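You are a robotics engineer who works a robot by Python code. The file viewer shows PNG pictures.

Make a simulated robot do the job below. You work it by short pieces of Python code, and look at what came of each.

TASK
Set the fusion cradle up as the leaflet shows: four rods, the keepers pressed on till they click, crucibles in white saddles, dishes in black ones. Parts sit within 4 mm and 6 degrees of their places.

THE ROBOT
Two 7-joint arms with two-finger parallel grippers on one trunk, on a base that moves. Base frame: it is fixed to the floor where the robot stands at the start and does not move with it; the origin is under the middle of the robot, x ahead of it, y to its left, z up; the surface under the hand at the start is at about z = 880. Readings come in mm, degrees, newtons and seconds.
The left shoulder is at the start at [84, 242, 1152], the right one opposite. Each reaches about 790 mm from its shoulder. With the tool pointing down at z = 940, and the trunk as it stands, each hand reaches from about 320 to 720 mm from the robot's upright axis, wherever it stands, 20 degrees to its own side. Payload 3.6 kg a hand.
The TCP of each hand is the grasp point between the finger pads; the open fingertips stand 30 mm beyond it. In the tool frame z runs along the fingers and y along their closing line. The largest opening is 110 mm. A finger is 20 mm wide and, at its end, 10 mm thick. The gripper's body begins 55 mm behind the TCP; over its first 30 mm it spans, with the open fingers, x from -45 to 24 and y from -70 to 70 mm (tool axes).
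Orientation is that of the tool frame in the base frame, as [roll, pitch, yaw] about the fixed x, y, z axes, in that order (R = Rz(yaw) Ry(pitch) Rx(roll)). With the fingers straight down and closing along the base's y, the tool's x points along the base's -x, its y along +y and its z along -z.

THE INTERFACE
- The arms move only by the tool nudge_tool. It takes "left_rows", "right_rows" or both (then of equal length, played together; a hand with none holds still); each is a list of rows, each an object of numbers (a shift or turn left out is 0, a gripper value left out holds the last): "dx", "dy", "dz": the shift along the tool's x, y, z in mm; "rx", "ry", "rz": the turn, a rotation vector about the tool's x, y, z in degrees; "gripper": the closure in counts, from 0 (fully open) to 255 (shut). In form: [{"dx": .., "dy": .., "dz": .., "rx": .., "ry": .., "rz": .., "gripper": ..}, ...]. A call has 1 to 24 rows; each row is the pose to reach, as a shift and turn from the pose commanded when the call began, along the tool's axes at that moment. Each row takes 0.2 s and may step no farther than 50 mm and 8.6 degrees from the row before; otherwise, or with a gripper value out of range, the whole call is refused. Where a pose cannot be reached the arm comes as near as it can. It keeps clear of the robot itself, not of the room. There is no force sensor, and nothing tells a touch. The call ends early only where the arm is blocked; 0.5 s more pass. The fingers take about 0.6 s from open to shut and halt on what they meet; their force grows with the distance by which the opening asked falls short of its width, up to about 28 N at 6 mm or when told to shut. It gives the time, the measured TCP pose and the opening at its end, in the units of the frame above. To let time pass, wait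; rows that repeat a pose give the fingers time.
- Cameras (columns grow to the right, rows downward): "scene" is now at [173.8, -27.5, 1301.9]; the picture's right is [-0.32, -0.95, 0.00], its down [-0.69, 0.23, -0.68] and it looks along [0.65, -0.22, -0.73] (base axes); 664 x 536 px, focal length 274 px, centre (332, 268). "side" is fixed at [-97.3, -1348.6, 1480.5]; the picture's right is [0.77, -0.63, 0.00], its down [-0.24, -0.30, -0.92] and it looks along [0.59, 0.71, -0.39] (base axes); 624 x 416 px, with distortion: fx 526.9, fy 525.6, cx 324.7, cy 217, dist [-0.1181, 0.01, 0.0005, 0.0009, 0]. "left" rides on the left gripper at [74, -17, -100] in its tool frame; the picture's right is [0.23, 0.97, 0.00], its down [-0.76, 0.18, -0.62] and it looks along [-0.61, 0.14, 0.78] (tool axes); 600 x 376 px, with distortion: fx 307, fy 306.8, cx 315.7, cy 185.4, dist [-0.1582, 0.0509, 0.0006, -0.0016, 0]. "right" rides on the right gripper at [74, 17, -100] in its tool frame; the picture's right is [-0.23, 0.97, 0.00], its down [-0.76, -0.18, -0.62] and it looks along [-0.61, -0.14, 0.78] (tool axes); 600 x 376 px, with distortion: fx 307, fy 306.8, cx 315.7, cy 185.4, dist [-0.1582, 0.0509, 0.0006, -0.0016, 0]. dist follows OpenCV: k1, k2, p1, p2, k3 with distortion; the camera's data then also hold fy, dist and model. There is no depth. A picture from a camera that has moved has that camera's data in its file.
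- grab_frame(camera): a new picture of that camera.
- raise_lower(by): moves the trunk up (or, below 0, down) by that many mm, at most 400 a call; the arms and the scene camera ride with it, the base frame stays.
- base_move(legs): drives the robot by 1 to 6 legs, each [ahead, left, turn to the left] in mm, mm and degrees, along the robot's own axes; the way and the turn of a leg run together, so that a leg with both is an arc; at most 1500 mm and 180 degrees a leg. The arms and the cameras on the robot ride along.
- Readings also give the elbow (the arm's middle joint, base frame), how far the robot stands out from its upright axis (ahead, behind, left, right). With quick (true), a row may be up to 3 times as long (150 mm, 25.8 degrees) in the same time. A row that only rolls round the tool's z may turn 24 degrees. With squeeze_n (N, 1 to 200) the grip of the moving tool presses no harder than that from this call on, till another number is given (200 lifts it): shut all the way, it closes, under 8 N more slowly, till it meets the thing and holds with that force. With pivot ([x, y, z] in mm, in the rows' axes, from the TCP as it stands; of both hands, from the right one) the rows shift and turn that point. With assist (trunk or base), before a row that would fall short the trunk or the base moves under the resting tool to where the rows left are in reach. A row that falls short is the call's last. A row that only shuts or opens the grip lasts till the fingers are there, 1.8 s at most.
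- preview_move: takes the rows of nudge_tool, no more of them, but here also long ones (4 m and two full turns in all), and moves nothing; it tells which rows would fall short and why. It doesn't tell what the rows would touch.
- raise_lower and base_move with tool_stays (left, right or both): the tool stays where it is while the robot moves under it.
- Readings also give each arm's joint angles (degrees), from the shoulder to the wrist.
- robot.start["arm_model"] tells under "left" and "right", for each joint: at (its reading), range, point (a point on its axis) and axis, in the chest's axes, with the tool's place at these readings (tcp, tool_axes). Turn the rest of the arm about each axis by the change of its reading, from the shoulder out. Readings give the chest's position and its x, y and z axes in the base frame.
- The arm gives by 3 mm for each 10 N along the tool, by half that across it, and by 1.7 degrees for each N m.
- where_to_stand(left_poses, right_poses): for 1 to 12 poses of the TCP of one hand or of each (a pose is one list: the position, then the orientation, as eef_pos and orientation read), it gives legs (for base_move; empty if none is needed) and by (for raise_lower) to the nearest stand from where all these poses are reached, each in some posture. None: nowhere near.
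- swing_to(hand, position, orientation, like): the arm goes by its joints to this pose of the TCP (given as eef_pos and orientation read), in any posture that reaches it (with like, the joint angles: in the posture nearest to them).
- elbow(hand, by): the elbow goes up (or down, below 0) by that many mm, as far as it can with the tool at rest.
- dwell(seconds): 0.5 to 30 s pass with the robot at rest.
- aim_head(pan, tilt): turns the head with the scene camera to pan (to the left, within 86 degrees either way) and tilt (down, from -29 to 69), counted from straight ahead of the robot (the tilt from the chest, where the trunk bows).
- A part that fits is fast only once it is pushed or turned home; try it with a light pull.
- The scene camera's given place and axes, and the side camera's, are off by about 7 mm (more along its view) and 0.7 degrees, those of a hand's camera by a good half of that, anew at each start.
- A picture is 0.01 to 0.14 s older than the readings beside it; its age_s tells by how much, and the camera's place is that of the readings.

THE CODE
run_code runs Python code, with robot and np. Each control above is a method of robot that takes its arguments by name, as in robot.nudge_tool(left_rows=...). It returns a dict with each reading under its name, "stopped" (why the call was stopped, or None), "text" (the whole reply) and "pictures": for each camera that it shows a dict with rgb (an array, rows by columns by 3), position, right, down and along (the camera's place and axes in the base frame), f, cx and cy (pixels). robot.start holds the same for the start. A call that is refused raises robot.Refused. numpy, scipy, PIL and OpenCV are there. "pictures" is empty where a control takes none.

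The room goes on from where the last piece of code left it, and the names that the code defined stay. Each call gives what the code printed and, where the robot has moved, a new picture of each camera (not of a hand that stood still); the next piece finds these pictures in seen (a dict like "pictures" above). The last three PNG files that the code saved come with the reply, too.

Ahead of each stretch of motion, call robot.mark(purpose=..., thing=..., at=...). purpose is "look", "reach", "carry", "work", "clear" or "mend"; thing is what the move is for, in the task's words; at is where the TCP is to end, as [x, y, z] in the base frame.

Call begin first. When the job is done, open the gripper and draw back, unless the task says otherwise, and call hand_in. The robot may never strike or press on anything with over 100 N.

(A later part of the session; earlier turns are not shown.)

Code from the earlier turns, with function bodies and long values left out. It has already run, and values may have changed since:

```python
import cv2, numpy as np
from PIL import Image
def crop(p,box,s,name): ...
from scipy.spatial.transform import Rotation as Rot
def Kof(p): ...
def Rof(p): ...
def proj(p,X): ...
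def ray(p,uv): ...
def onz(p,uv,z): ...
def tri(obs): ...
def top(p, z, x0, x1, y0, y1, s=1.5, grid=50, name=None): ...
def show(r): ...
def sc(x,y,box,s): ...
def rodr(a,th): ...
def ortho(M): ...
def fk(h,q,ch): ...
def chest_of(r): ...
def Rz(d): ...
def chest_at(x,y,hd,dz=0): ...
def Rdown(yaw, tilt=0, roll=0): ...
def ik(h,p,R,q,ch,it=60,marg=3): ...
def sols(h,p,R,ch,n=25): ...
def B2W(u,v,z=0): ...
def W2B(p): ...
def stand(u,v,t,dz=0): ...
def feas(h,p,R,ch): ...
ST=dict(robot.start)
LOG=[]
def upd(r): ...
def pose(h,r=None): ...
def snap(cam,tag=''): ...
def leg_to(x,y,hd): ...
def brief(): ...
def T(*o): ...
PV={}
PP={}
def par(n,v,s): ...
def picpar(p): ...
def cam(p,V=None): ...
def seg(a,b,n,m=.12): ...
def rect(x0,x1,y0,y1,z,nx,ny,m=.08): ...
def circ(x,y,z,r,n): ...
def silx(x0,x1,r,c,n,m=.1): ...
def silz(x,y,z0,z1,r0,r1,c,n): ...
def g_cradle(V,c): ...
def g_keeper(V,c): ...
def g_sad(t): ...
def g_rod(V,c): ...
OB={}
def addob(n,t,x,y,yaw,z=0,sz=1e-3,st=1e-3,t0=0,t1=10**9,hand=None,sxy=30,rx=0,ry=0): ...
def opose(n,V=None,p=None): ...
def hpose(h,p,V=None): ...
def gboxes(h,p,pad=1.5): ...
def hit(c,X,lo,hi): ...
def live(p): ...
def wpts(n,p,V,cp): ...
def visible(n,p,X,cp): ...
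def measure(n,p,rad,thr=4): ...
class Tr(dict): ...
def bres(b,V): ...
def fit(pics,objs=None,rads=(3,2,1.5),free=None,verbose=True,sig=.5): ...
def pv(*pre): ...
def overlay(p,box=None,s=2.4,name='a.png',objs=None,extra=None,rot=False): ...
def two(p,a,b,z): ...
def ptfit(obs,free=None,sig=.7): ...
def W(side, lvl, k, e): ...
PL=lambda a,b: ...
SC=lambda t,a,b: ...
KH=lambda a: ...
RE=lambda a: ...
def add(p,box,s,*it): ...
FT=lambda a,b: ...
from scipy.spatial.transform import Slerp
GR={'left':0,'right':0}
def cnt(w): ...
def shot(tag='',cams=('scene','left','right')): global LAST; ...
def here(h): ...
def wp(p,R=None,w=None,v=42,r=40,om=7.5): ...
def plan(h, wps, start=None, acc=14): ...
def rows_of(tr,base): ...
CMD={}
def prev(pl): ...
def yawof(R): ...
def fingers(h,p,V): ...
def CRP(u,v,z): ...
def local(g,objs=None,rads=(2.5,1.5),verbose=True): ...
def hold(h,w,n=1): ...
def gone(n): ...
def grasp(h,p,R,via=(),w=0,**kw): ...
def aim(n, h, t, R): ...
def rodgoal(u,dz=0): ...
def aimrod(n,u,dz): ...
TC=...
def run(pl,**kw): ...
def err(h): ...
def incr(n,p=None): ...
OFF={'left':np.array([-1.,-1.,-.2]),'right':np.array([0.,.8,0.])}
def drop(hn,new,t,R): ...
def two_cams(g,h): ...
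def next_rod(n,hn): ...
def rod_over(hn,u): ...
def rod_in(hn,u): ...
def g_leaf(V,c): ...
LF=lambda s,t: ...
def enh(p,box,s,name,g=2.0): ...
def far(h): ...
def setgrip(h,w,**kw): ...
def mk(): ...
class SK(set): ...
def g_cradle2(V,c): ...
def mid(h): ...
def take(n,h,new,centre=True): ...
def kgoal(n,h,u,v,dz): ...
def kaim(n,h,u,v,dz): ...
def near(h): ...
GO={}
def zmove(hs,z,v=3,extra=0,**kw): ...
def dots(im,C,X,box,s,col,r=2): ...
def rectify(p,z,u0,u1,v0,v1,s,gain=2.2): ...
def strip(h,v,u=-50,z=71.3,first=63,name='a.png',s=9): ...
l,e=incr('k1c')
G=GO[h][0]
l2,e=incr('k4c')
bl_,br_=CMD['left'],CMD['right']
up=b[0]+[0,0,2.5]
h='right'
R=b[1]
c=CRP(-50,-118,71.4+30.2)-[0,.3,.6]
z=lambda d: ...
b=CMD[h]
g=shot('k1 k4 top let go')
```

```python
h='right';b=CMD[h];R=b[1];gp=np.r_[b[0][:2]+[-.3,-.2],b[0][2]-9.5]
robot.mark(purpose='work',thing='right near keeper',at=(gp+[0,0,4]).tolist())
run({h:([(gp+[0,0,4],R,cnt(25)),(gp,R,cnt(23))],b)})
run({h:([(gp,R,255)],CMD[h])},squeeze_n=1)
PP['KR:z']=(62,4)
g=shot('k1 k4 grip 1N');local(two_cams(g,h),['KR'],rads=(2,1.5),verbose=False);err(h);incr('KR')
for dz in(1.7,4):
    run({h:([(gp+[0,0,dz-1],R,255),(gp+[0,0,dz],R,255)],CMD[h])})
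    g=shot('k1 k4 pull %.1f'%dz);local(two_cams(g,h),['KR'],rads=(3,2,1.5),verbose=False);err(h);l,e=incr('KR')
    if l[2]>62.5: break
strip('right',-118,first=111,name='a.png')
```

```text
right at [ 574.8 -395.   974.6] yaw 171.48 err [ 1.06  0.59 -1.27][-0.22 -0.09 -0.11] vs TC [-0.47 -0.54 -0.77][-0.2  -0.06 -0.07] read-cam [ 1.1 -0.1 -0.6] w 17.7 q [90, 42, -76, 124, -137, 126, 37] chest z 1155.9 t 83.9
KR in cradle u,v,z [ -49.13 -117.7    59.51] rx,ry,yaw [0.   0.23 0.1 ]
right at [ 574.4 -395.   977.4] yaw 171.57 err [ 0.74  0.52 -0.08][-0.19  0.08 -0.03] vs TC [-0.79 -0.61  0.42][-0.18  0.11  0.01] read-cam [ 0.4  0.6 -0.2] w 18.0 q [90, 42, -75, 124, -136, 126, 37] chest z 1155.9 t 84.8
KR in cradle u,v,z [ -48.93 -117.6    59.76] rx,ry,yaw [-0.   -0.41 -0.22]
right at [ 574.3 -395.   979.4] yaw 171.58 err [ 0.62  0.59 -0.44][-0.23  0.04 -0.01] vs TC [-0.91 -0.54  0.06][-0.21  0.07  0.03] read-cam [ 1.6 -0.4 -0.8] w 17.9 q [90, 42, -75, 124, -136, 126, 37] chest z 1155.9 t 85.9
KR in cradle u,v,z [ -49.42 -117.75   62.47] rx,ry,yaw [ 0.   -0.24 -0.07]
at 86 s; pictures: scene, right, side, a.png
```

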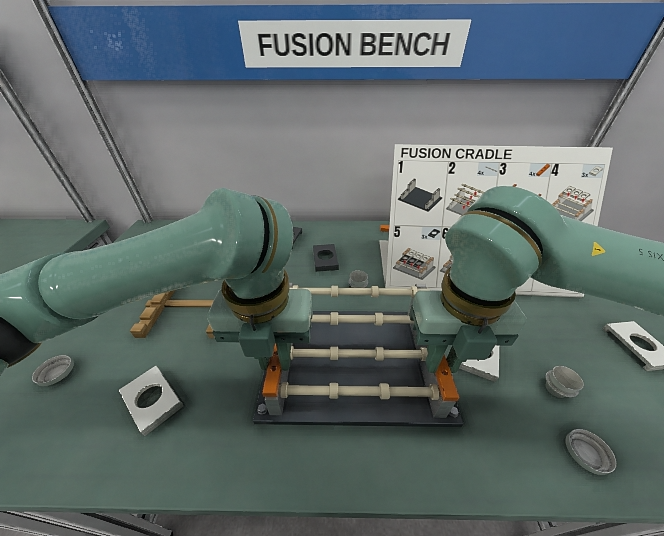

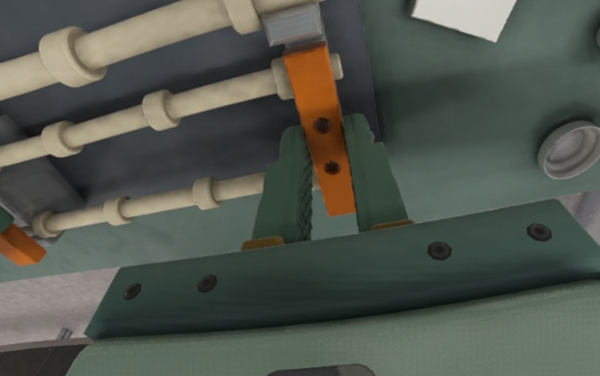

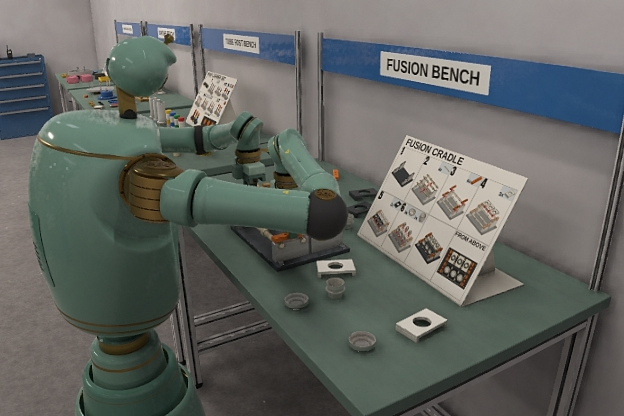

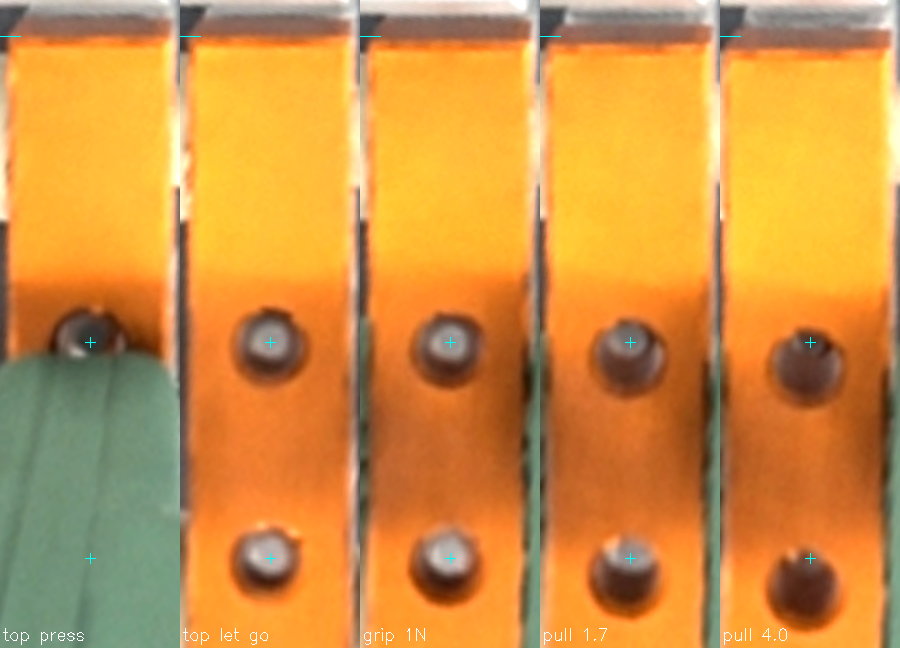

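```python
gone('KL');gone('KR')
robot.mark(purpose='mend',thing='near keepers',at=(CMD['left'][0]+[0,0,13]).tolist())
pl={}
for h in('left','right'):
    b=CMD[h];pl[h]=([(b[0]+[0,0,z],b[1],255) for z in(2,8,22,42,56,60,56,42,26,16,13)],b)
run(pl,squeeze_n=200);g=shot('k1 k4 clear 2')
for m,h,z in(('k1d','left',-32.2),('k4d','right',-33)):
    addob(m,'kp',0,0,180,z=z,sz=1,st=1,hand=h,sxy=1.5,t0=g['scene']['id']);par(m+':rx',0,1e-3);PP[m+':a']=(180,1);PP[m+':ry']=(0,.4)
local(g,['k1d','k4d'],rads=(3,2,1.5));err('left');err('right');pv('k1d:','k4d:');incr('k1d');incr('k4d')
overlay(g['left'],(220,0,420,240),4,name='a.png');overlay(g['right'],(220,0,420,240),4,name='b.png')
```

```text
126 scene cr:133/0.24 W1:79/0.13 W2:25/0.13 W3:60/0.08 B3:78/0.15 R1:89/0.21 R2:75/0.16 R3:62/0.20 K3:14/0.30 R4:69/0.32 k1d:28/0.47 k4d:28/0.30
127 left cr:35/0.36 W1:53/0.35 R1:64/0.25 R2:60/0.31 R3:25/0.21 k1d:34/0.21 Fleft:27/0.48
128 right cr:58/0.27 W2:11/0.14 R1:67/0.17 R2:74/0.27 R3:36/0.30 k1d:10/0.39 k4d:39/0.18 Fright:28/0.33
left at [ 610.2 -162.3  993.3] yaw 171.03 err [ 0.28 -0.38  0.47][-0.18 -0.16 -0.36] vs TC [-0.84 -1.26  0.15][-0.14 -0.27 -0.31] read-cam [ 0.7  0.9 -0.5] w 16.9 q [90, 27, -73, 118, 136, -133, -43] chest z 1155.2 t 88.6
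right at [ 573.6 -395.4  993.7] yaw 171.55 err [-0.07  0.21  0.83][-0.15  0.09 -0.04] vs TC [-1.59 -0.93  1.34][-0.14  0.12 -0.  ] read-cam [ 1.6  0.2 -0.8] w 17.0 q [93, 42, -75, 124, -134, 127, 36] chest z 1155.2 t 88.6
k1d: x=0.32~0.13 y=-0.03~0.07 z=-32.42~0.25 a=179.79~0.16 ry=0.17~0.28
k4d: x=0.87~0.14 y=0.15~0.07 z=-34.33~0.26 a=179.52~0.16 ry=-0.27~0.26
k1d in cradle u,v,z [-49.55 117.5   80.51] rx,ry,yaw [-0.15 -0.02 -0.49]
k4d in cradle u,v,z [ -51.23 -118.59   79.01] rx,ry,yaw [-0.16 -0.2  -0.24]
at 89 s; pictures: scene, right, left, side, a.png, b.png
```

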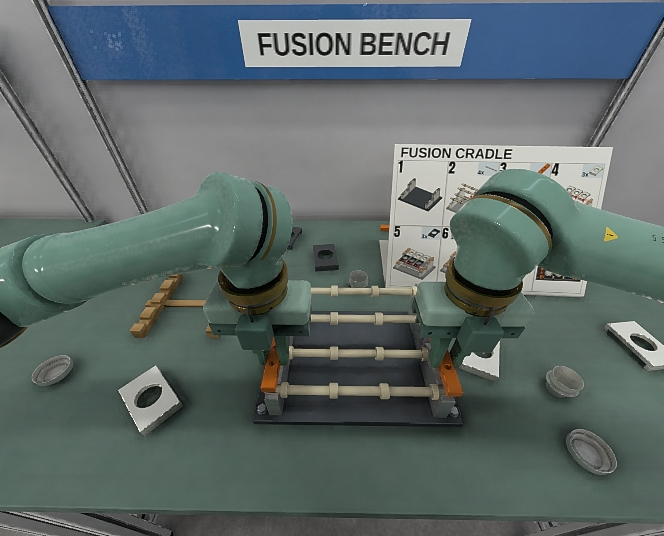

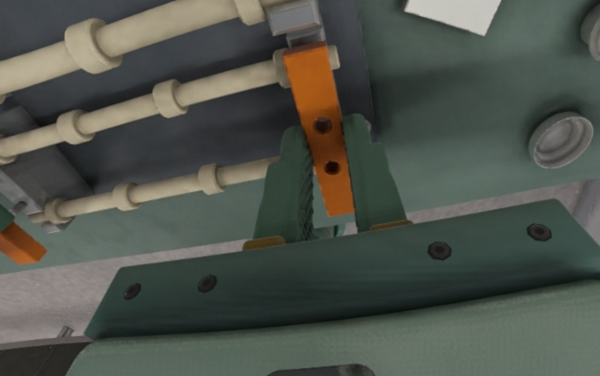

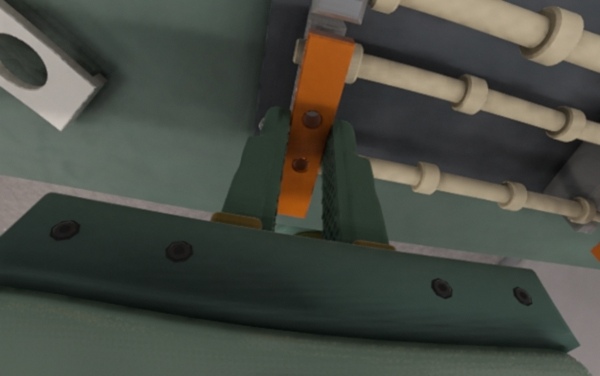

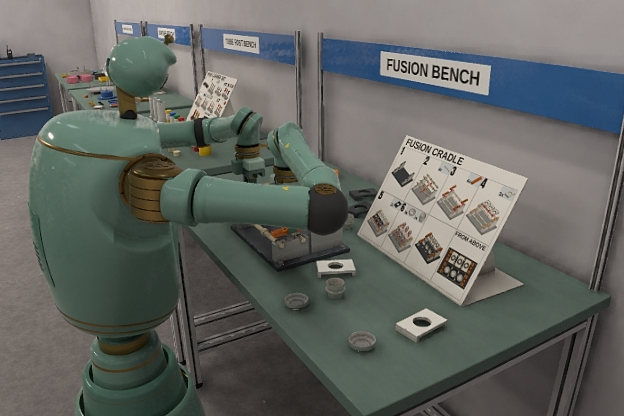

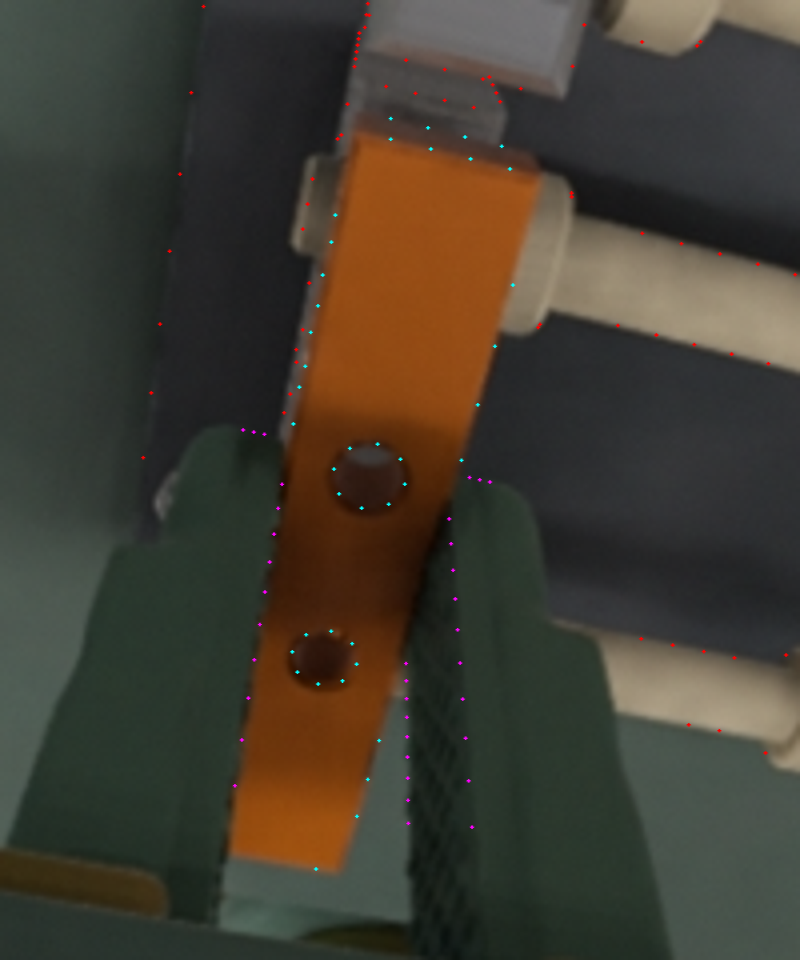

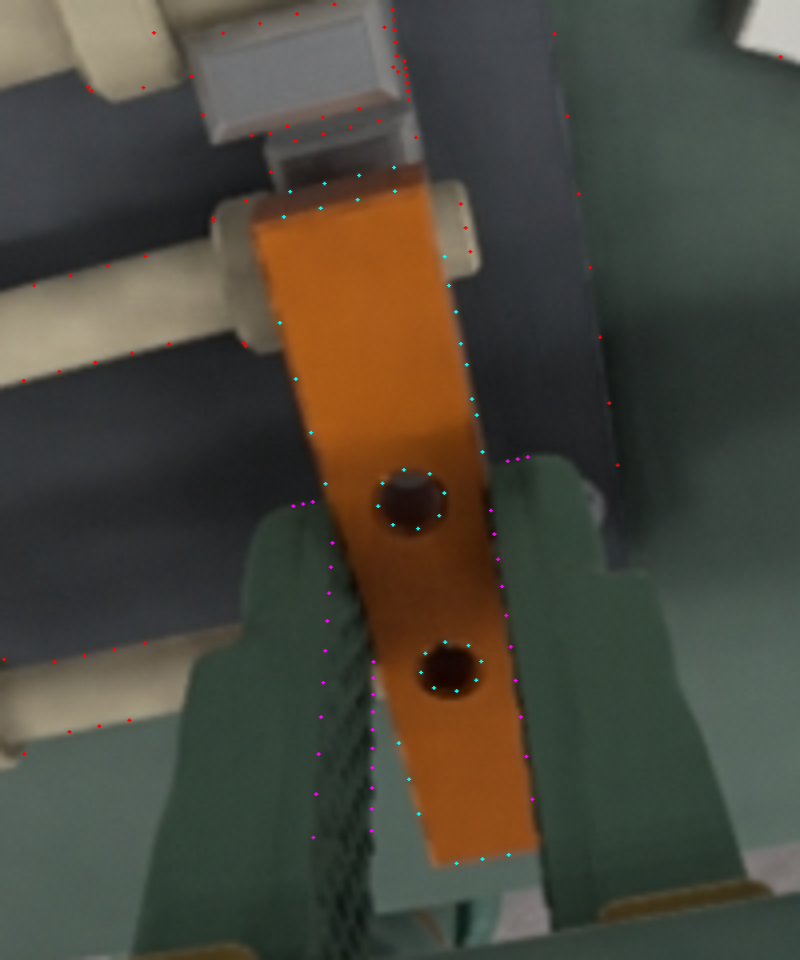

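```python
overlay(LOG[9],(60,135,190,195),11,name='a.png')
overlay(LOG[48],(510,210,600,290),12,name='b.png')
def enh2(p,box,s,name,g=2.,o=10):
    im=np.clip((p['rgb'][box[1]:box[3],box[0]:box[2]].astype(float)-o)*g,0,255).astype(np.uint8);Image.fromarray(im).resize((im.shape[1]*s,im.shape[0]*s),Image.BICUBIC).save(name)
overlay(LOG[71],(0,190,90,280),12,name='c.png')
```

```text
at 89 s; pictures: a.png, b.png, c.png
```

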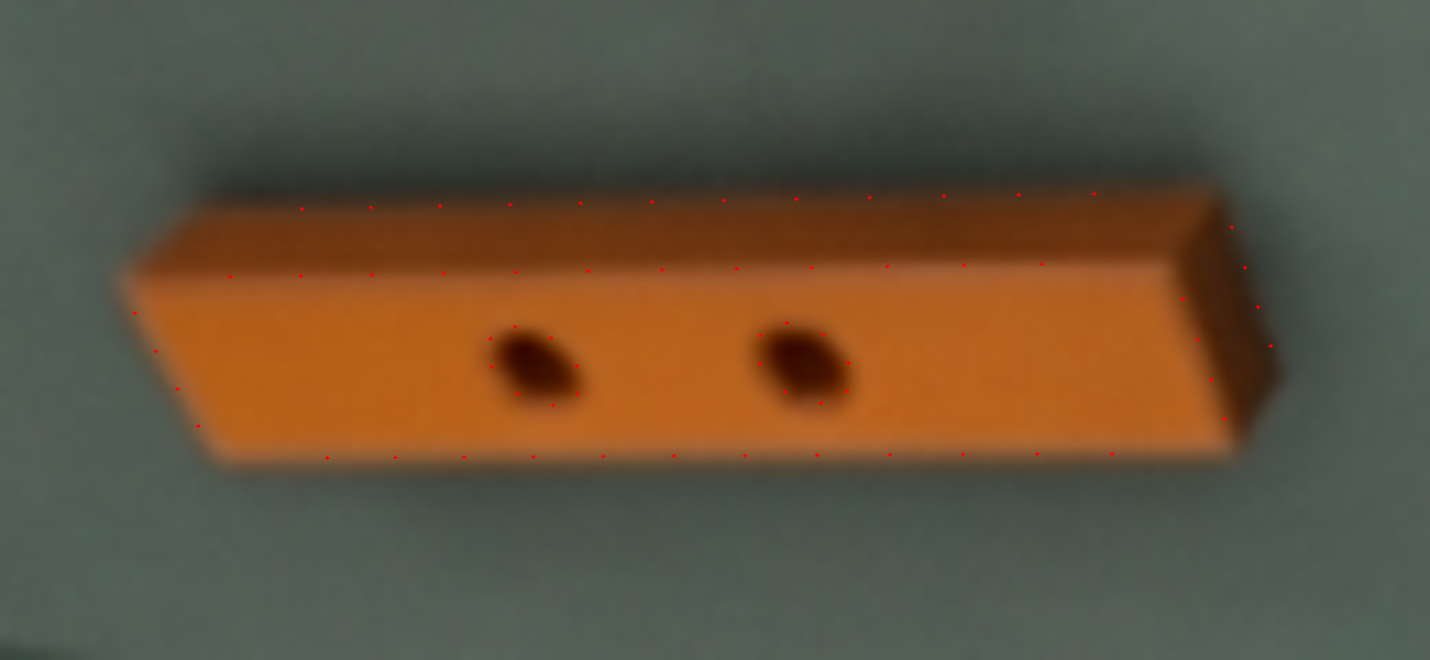

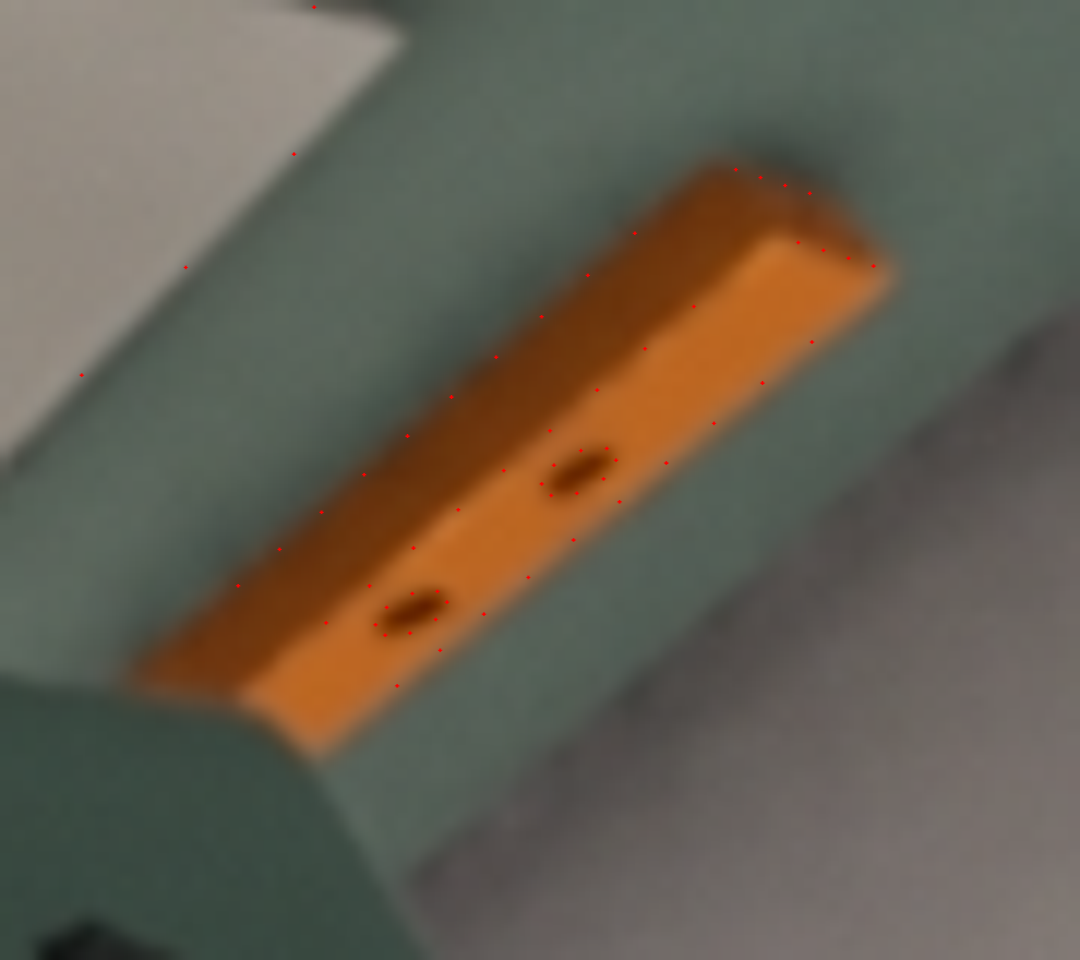

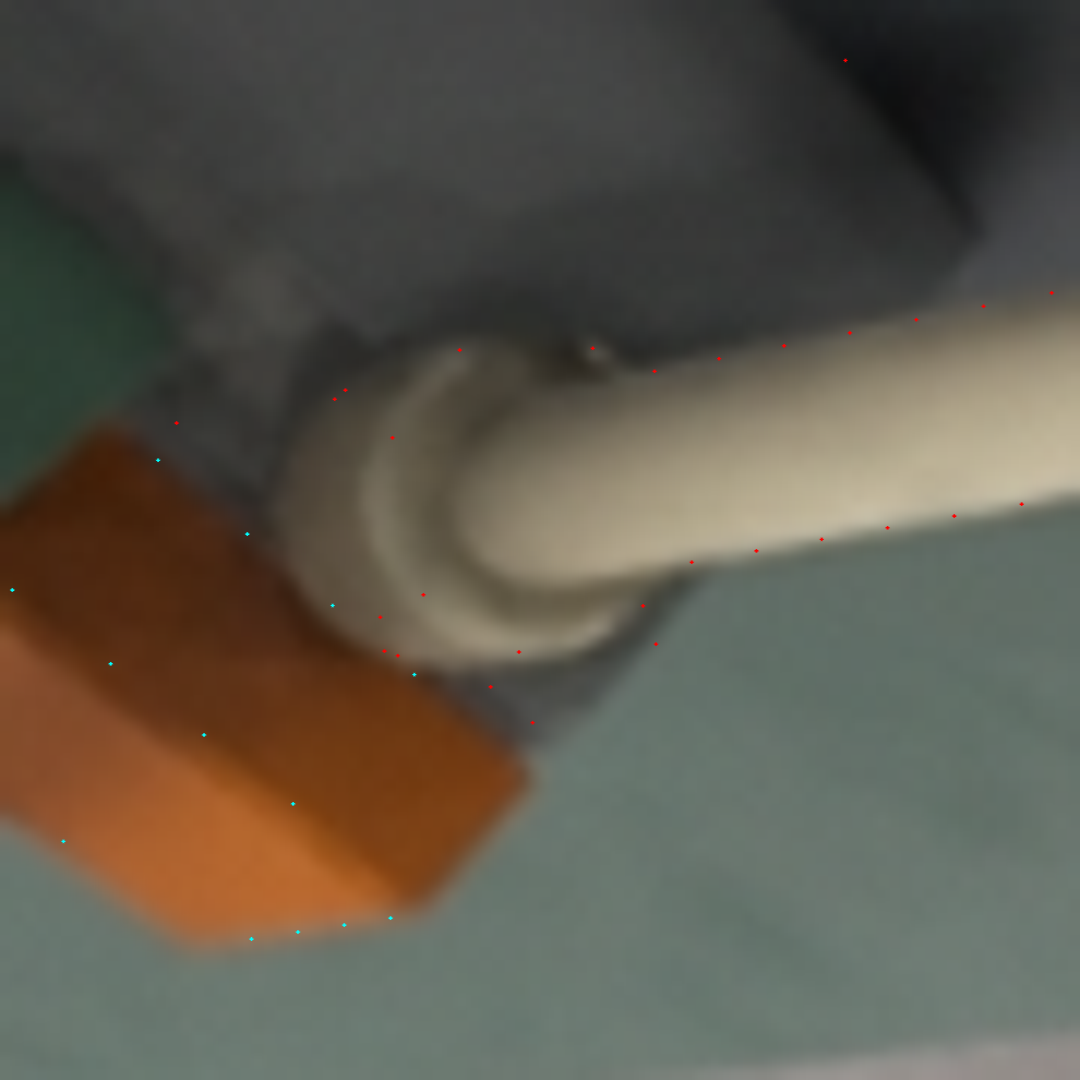

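```python
OFF['left']=np.array([-1.,-.95,-.3]);OFF['right']=np.array([-1.2,-.8,.9])
pl={}
for h,n,v,z in(('left','k1d',118,0),('right','k4d',-118,-9)):
    p1,R1_=kaim(n,h,-50,v,2.3);GO[h]=(p1,R1_)
    pl[h]=plan(h,[wp(p1+[0,0,12],R1_,v=4,r=1),wp(p1+[0,0,z],v=3.5)],start=near(h))
robot.mark(purpose='work',thing='near keepers',at=GO['right'][0].tolist())
run(pl);g=shot('k1 k4 pressed 5');local(g,['k1d','k4d'],verbose=False);err('left');err('right');pv('k1d:','k4d:');a=incr('k1d');b=incr('k4d')
assert a[0][2]<63.5 and b[0][2]<63
zmove(('right',),-1.5,v=4)
run({h:([(CMD[h][0],CMD[h][1],cnt(30))],CMD[h]) for h in('left','right')})
gone('k1d');gone('k4d');g=shot('k1 k4 let go 5')
for m,v in(('KL',118),('KR',-118)):
    t=CRP(-50,v,62);addob(m,'kp',t[0],t[1],PV['cr:a'],z=61.5,sz=1.5,st=.5,sxy=.6,t0=g['scene']['id']);par(m+':rx',0,1e-3)
local(g,['KL','KR'],rads=(2,1.5),verbose=False);err('left');err('right');incr('KL');incr('KR')
strip('left',118,first=126,name='a.png');strip('right',-118,first=126,name='b.png')
```

```text
left at [ 609.9 -162.1  974.2] yaw 171.48 err [ 0.04 -0.26  0.14][ 0.01 -0.1  -0.04] vs TC [-0.86 -1.32 -0.05][-0.08 -0.26 -0.23] read-cam [ 1.2  0.7 -0.4] w 16.9 q [86, 27, -72, 118, 133, -134, -43] chest z 1156.0 t 90.3
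right at [ 573.  -394.6  975.6] yaw 171.37 err [-2.07  0.48  8.65][-0.4  -0.4  -0.42] vs TC [-3.4  -0.39  9.66][-0.49 -0.33 -0.42] read-cam [4.  0.7 0.2] w 17.0 q [90, 42, -76, 124, -136, 125, 37] chest z 1156.0 t 90.3
k1d: x=0.08~0.15 y=-0.19~0.08 z=-32.42~0.22 a=179.96~0.15 ry=-0.05~0.32
k4d: x=0.19~0.17 y=0.05~0.09 z=-32.24~0.28 a=178.77~0.21 ry=-0.20~0.34
k1d in cradle u,v,z [-49.62 117.92  61.44] rx,ry,yaw [ 0.02 -0.32  0.13]
k4d in cradle u,v,z [ -51.17 -117.93   63.04] rx,ry,yaw [-0.33 -0.4  -1.17]
Traceback (most recent call last):
  File "code54", line 9, in <module>
    assert a[0][2]<63.5 and b[0][2]<63
           ^^^^^^^^^^^^^^^^^^^^^^^^^^^
AssertionError
at 90 s; pictures: scene, right, left, side
```

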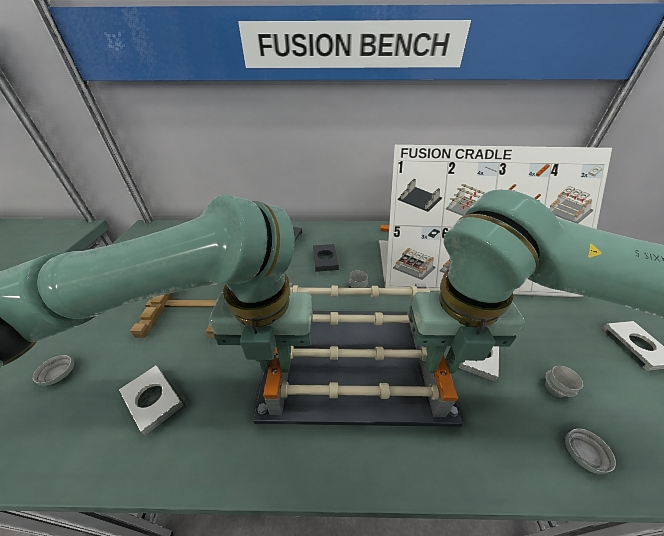

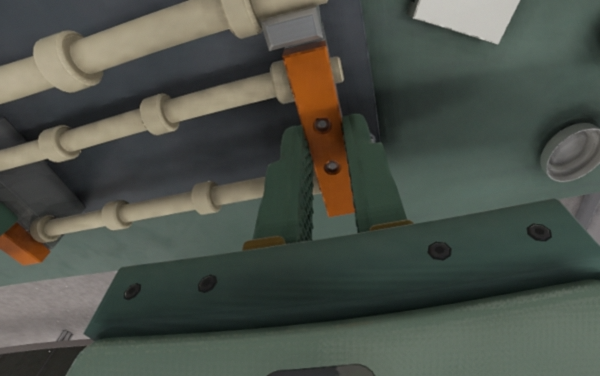

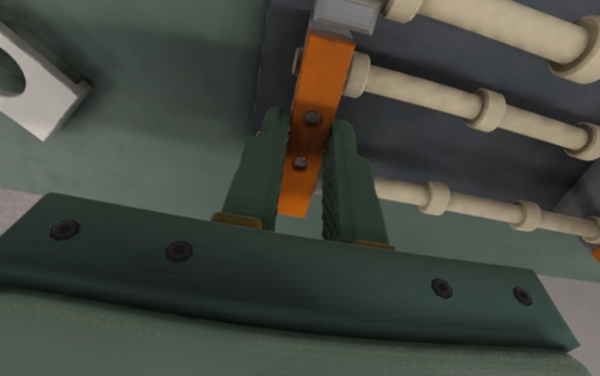

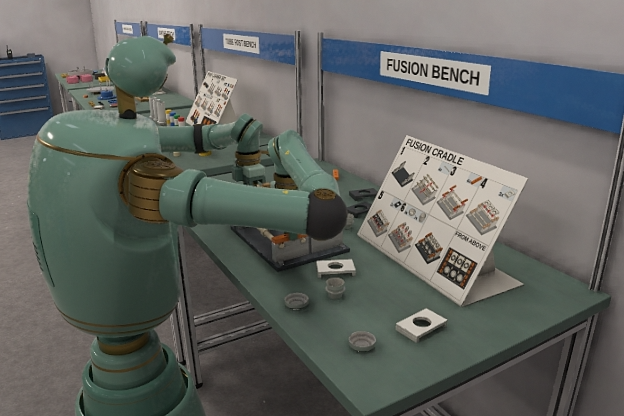

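```python
def picpar(p):
    for i in range(6):
        if f'p{p["id"]}.{i}' not in PV: par(f'p{p["id"]}.{i}',0,(.6 if i<3 else .1) if p['cam']!='side' else 1e-3)
def local(g,objs=None,rads=(2.5,1.5),verbose=True,wide=True):
    ids=['p%d.'%p['id'] for p in g.values()]
    isp=lambda k:any(k.startswith(i) for i in ids)
    if wide:
        st=[n for n in OB if not OB[n]['hand'] and n not in(objs or [])]
        try: fit([p for p in g.values() if p['cam']!='scene'],objs=st,rads=(6,4),verbose=False,free=isp)
        except Exception as e: print('wide fit skipped',e)
    return fit(list(g.values()),rads=rads,verbose=verbose,free=lambda k:isp(k) or k.split(':')[0] in(objs or []))
for p in g.values():
    for i in range(6): par(f'p{p["id"]}.{i}',0,.6 if i<3 else .1)
for k in('x','y','z','a','ry'): PV['k4d:'+k]=dict(x=.8,y=0,z=-33.8,a=179.7,ry=0)[k]
local(g,['k1d','k4d']);err('left');err('right');pv('k1d:','k4d:',*['p%d.'%p['id'] for p in g.values()]);a=incr('k1d');b=incr('k4d')
overlay(g['right'],(0,0,600,280),2.6,name='c.png');strip('left',118,first=126,name='a.png');strip('right',-118,first=126,name='b.png')
```

```text
129 scene cr:100/0.18 W1:79/0.11 W2:20/0.11 W3:47/0.08 B3:77/0.17 R1:87/0.20 R2:62/0.17 R3:57/0.21 K3:14/0.33 R4:71/0.34 k1d:28/0.24 k4d:29/0.25
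130 left cr:23/0.36 W1:39/0.33 R1:55/0.20 R2:59/0.46 R3:18/0.21 k1d:38/0.60 Fleft:29/0.56
131 right cr:31/0.25 W2:12/0.09 R1:59/0.13 R2:68/0.26 R3:30/0.37 k1d:13/0.18 k4d:34/0.35 Fright:26/0.36
left at [ 609.9 -162.   974.2] yaw 171.48 err [ 0.07 -0.2   0.16][-0.   -0.08 -0.04] vs TC [-0.84 -1.26 -0.03][-0.09 -0.24 -0.23] read-cam [ 1.2  0.6 -0.4] w 16.9 q [86, 27, -72, 118, 133, -134, -43] chest z 1156.0 t 90.3
right at [ 574.8 -394.9  976. ] yaw 171.43 err [-0.2   0.12  9.02][-0.37 -0.37 -0.36] vs TC [-1.54 -0.75 10.03][-0.46 -0.3  -0.36] read-cam [ 2.2  1.  -0.2] w 17.0 q [90, 42, -76, 124, -136, 125, 37] chest z 1156.0 t 90.3
k1d: x=0.13~0.13 y=-0.24~0.08 z=-31.92~0.23 a=179.94~0.15 ry=-0.20~0.28
k4d: x=0.90~0.15 y=0.01~0.08 z=-34.30~0.27 a=179.70~0.18 ry=-0.04~0.27
p129. 0=-0.21~0.20 1=0.25~0.27 2=0.36~0.14 3=-0.02~0.03 4=-0.02~0.02 5=0.02~0.01
p130. 0=-0.43~0.12 1=-0.33~0.15 2=-0.57~0.08 3=0.07~0.05 4=0.00~0.03 5=-0.05~0.02
p131. 0=-0.81~0.13 1=-2.01~0.14 2=-1.06~0.09 3=-0.02~0.05 4=-0.03~0.04 5=0.02~0.03
k1d in cradle u,v,z [-49.68 118.03  61.96] rx,ry,yaw [ 0.01 -0.45  0.11]
k4d in cradle u,v,z [ -50.   -117.96   61.34] rx,ry,yaw [-0.31 -0.2  -0.18]
at 90 s; pictures: c.png, a.png, b.png
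```

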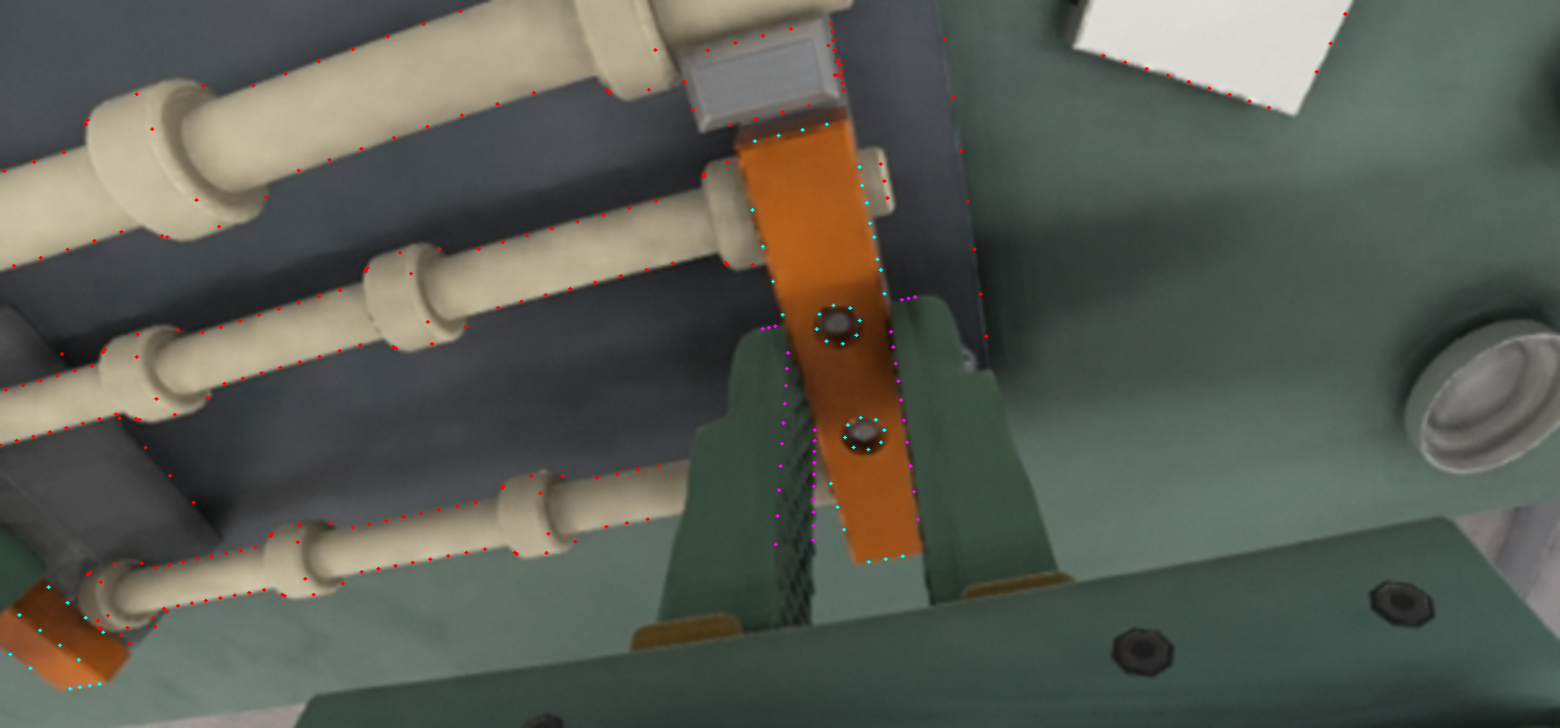

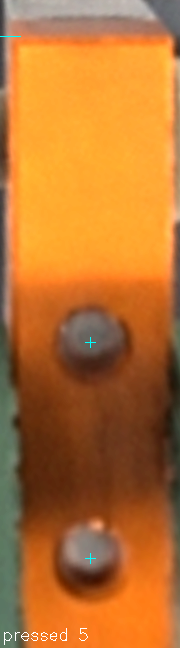

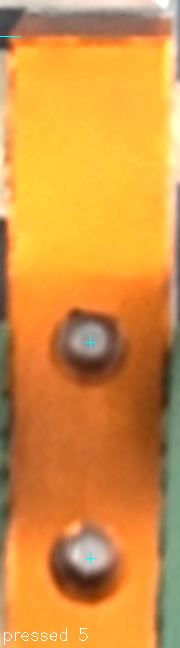

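```python
robot.mark(purpose='clear',thing='near keepers',at=GO['right'][0].tolist())
zmove(('right',),-1.5,v=4)
run({h:([(CMD[h][0],CMD[h][1],cnt(30))],CMD[h]) for h in('left','right')})
gone('k1d');gone('k4d')
for m,v in(('KL',118),('KR',-118)):
    t=CRP(-50,v,62);addob(m,'kp',t[0],t[1],PV['cr:a'],z=61.5,sz=1.5,st=.5,sxy=.6,t0=len(LOG));par(m+':rx',0,1e-3)
def top_press(h,u,v,R,depth,lift=14,b=None):
    b=b or far(h);c=CRP(u,v,(61.3 if u<0 else 96.3)+10.8+30.9);z=lambda d:c+[0,0,d]
    robot.mark(purpose='work',thing='keeper',at=c.tolist())
    tr=[(np.r_[b[0][:2],c[2]+lift*.4],b[1],GR[h]),(np.r_[b[0][:2],c[2]+lift],b[1],GR[h])]
    sl=Slerp([0,1],Rot.from_matrix([b[1],R]))
    tr+=[(z(lift),sl(s).as_matrix(),cnt(38)) for s in np.array([1,3,5,7,9,11,13,15,17,19,21,22])/22]
    tr+=[(z(d),R,cnt(38)) for d in(8,3,-1,-5,-9,-13,-17,-depth)]
    run({h:(tr,b)});return c
c=top_press('left',-50,118,Rdown(PV['cr:a']-90),19.5)
g=shot('k1 k4 two finger press');local(g,['KL','KR'],rads=(2.5,1.5));err('left');err('right');incr('KL');incr('KR')
overlay(g['left'],(100,0,520,260),3.6,name='a.png');overlay(g['right'],(0,190,90,280),10,name='b.png');strip('right',-118,first=126,name='c.png')
```

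```text
STOPPED: stopped in row 22 (left hand): the arm was blocked; the commanded pose is now the measured one
time: 97.2
left_eef_pos: [613.3, -161.8, 983.2]
left_orientation: [179.9, -0.1, 81.3]
left_width: 37.5
left_joint angles: [104.1, 29.4, -89.5, 117.2, 129.7, -110.5, 33.3]
left_elbow: [612.5, 128.9, 1169.1]
right_eef_pos: [575.1, -396.0, 973.4]
right_orientation: [179.8, -0.1, -8.1]
right_width: 30.0
right_joint angles: [90.7, 41.6, -76.1, 123.9, -135.9, 125.0, 37.2]
right_elbow: [464.2, -657.3, 1112.9]
left joints allow a turn about the tool's z of: [240.0, -190.0]
trunk travel left (down, up): [-267.0, 496.0]
robot x, y, heading: [196.6, -185.4, -8.3]
stands out: [507.0, 297.0, 427.0, 496.0]
chest position: [259.5, -195.8, 1152.6]
chest axes: [[0.9735, -0.1413, -0.1796], [0.1436, 0.9896, 0.0], [0.1778, -0.0258, 0.9837]]
head pan, tilt: [0.1, 40.0]
stopped in row 22 (left hand): the arm was blocked; the commanded pose is now the measured one
Traceback (most recent call last):
  File "code56", line 16, in <module>
    c=top_press('left',-50,118,Rdown(PV['cr:a']-90),19.5)
  File "code56", line 15, in top_press
    run({h:(tr,b)});return c
    ~~~^^^^^^^^^^^^
  File "code22", line 10, in run
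    if r.get('stopped') or 'short' in r['text']: print(r['text']);raise RuntimeError('move ended early')
                                                                  ^^^^^^^^^^^^^^^^^^^^^^^^^^^^^^^^^^^^^^
RuntimeError: move ended early
at 97 s; pictures: scene, right, left, side
```

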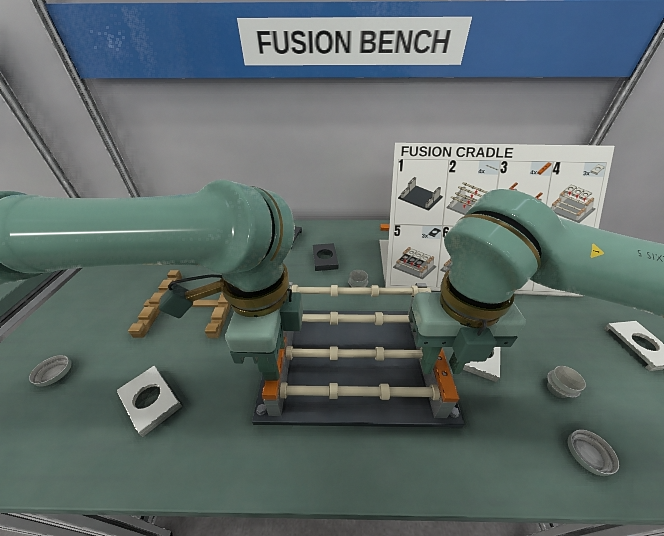

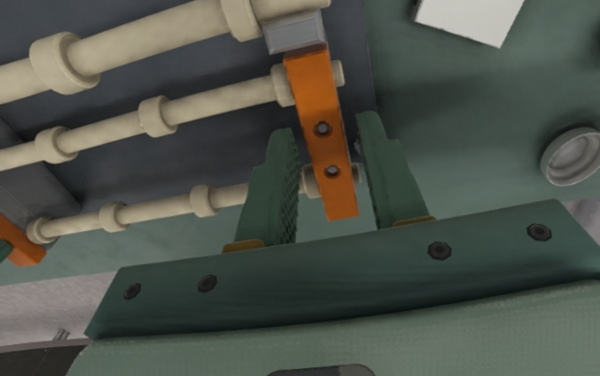

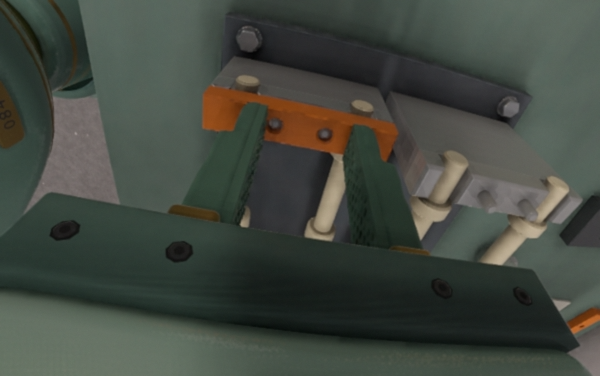

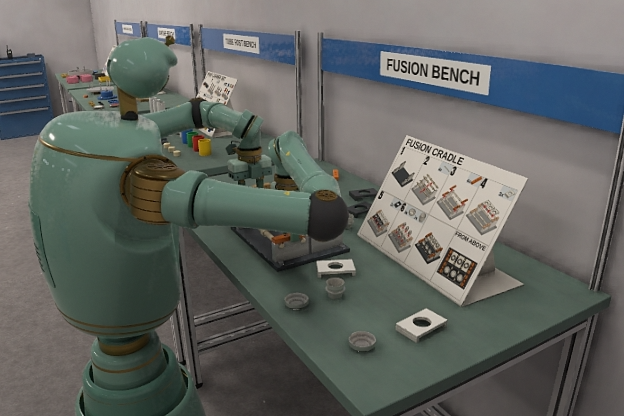

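```python
g=shot('k1 k4 two finger press');local(g,['KL','KR'],rads=(2.5,1.5))
def resync(h):
    p,R=here(h);CMD[h]=(p,R);TC[h]=(p-OFF[h],R)
GR['left']=cnt(38);resync('left')
err('left');err('right');incr('KL');incr('KR')
enh2(g['left'],(190,40,420,180),7,'a.png',1.6,0);overlay(g['left'],(190,40,420,180),7,name='b.png');strip('right',-118,first=126,name='c.png')
```

```text
132 scene cr:101/0.19 W1:79/0.10 W2:19/0.18 W3:40/0.10 B3:79/0.14 R1:88/0.20 R2:66/0.13 R3:60/0.22 K3:15/0.21 R4:69/0.38 KL:18/0.52 KR:32/0.21
133 left cr:93/0.27 B3:22/0.10 R1:3/1.21 R2:18/0.33 R3:11/0.83 K3:24/0.48 R4:18/0.36 KL:37/0.19 Fleft:41/0.63
134 right cr:31/0.23 W2:12/0.11 R1:63/0.18 R2:67/0.31 R3:31/0.36 KL:10/0.20 KR:58/0.39 Fright:45/0.54
left at [ 613.1 -162.8  983.8] yaw -98.68 err [0. 0. 0.][0. 0. 0.] vs TC [-1.   -0.95 -0.3 ][0. 0. 0.] read-cam [ 0.2  1.  -0.6] w 37.5 q [104, 29, -90, 117, 130, -110, 33] chest z 1152.6 t 97.2
right at [ 575.6 -395.2  973.7] yaw 171.93 err [ 0.6 -0.1 -0.8][-0.37 -0.37  0.13] vs TC [-0.72 -0.96  0.21][-0.45 -0.3   0.13] read-cam [-0.5 -0.8 -0.3] w 30.0 q [91, 42, -76, 124, -136, 125, 37] chest z 1152.6 t 97.2
KL in cradle u,v,z [-49.87 117.88  61.16] rx,ry,yaw [-0.    0.03  0.24]
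KR in cradle u,v,z [ -49.98 -118.13   61.35] rx,ry,yaw [-0.   -0.11 -0.53]
at 97 s; pictures: a.png, b.png, c.png
```

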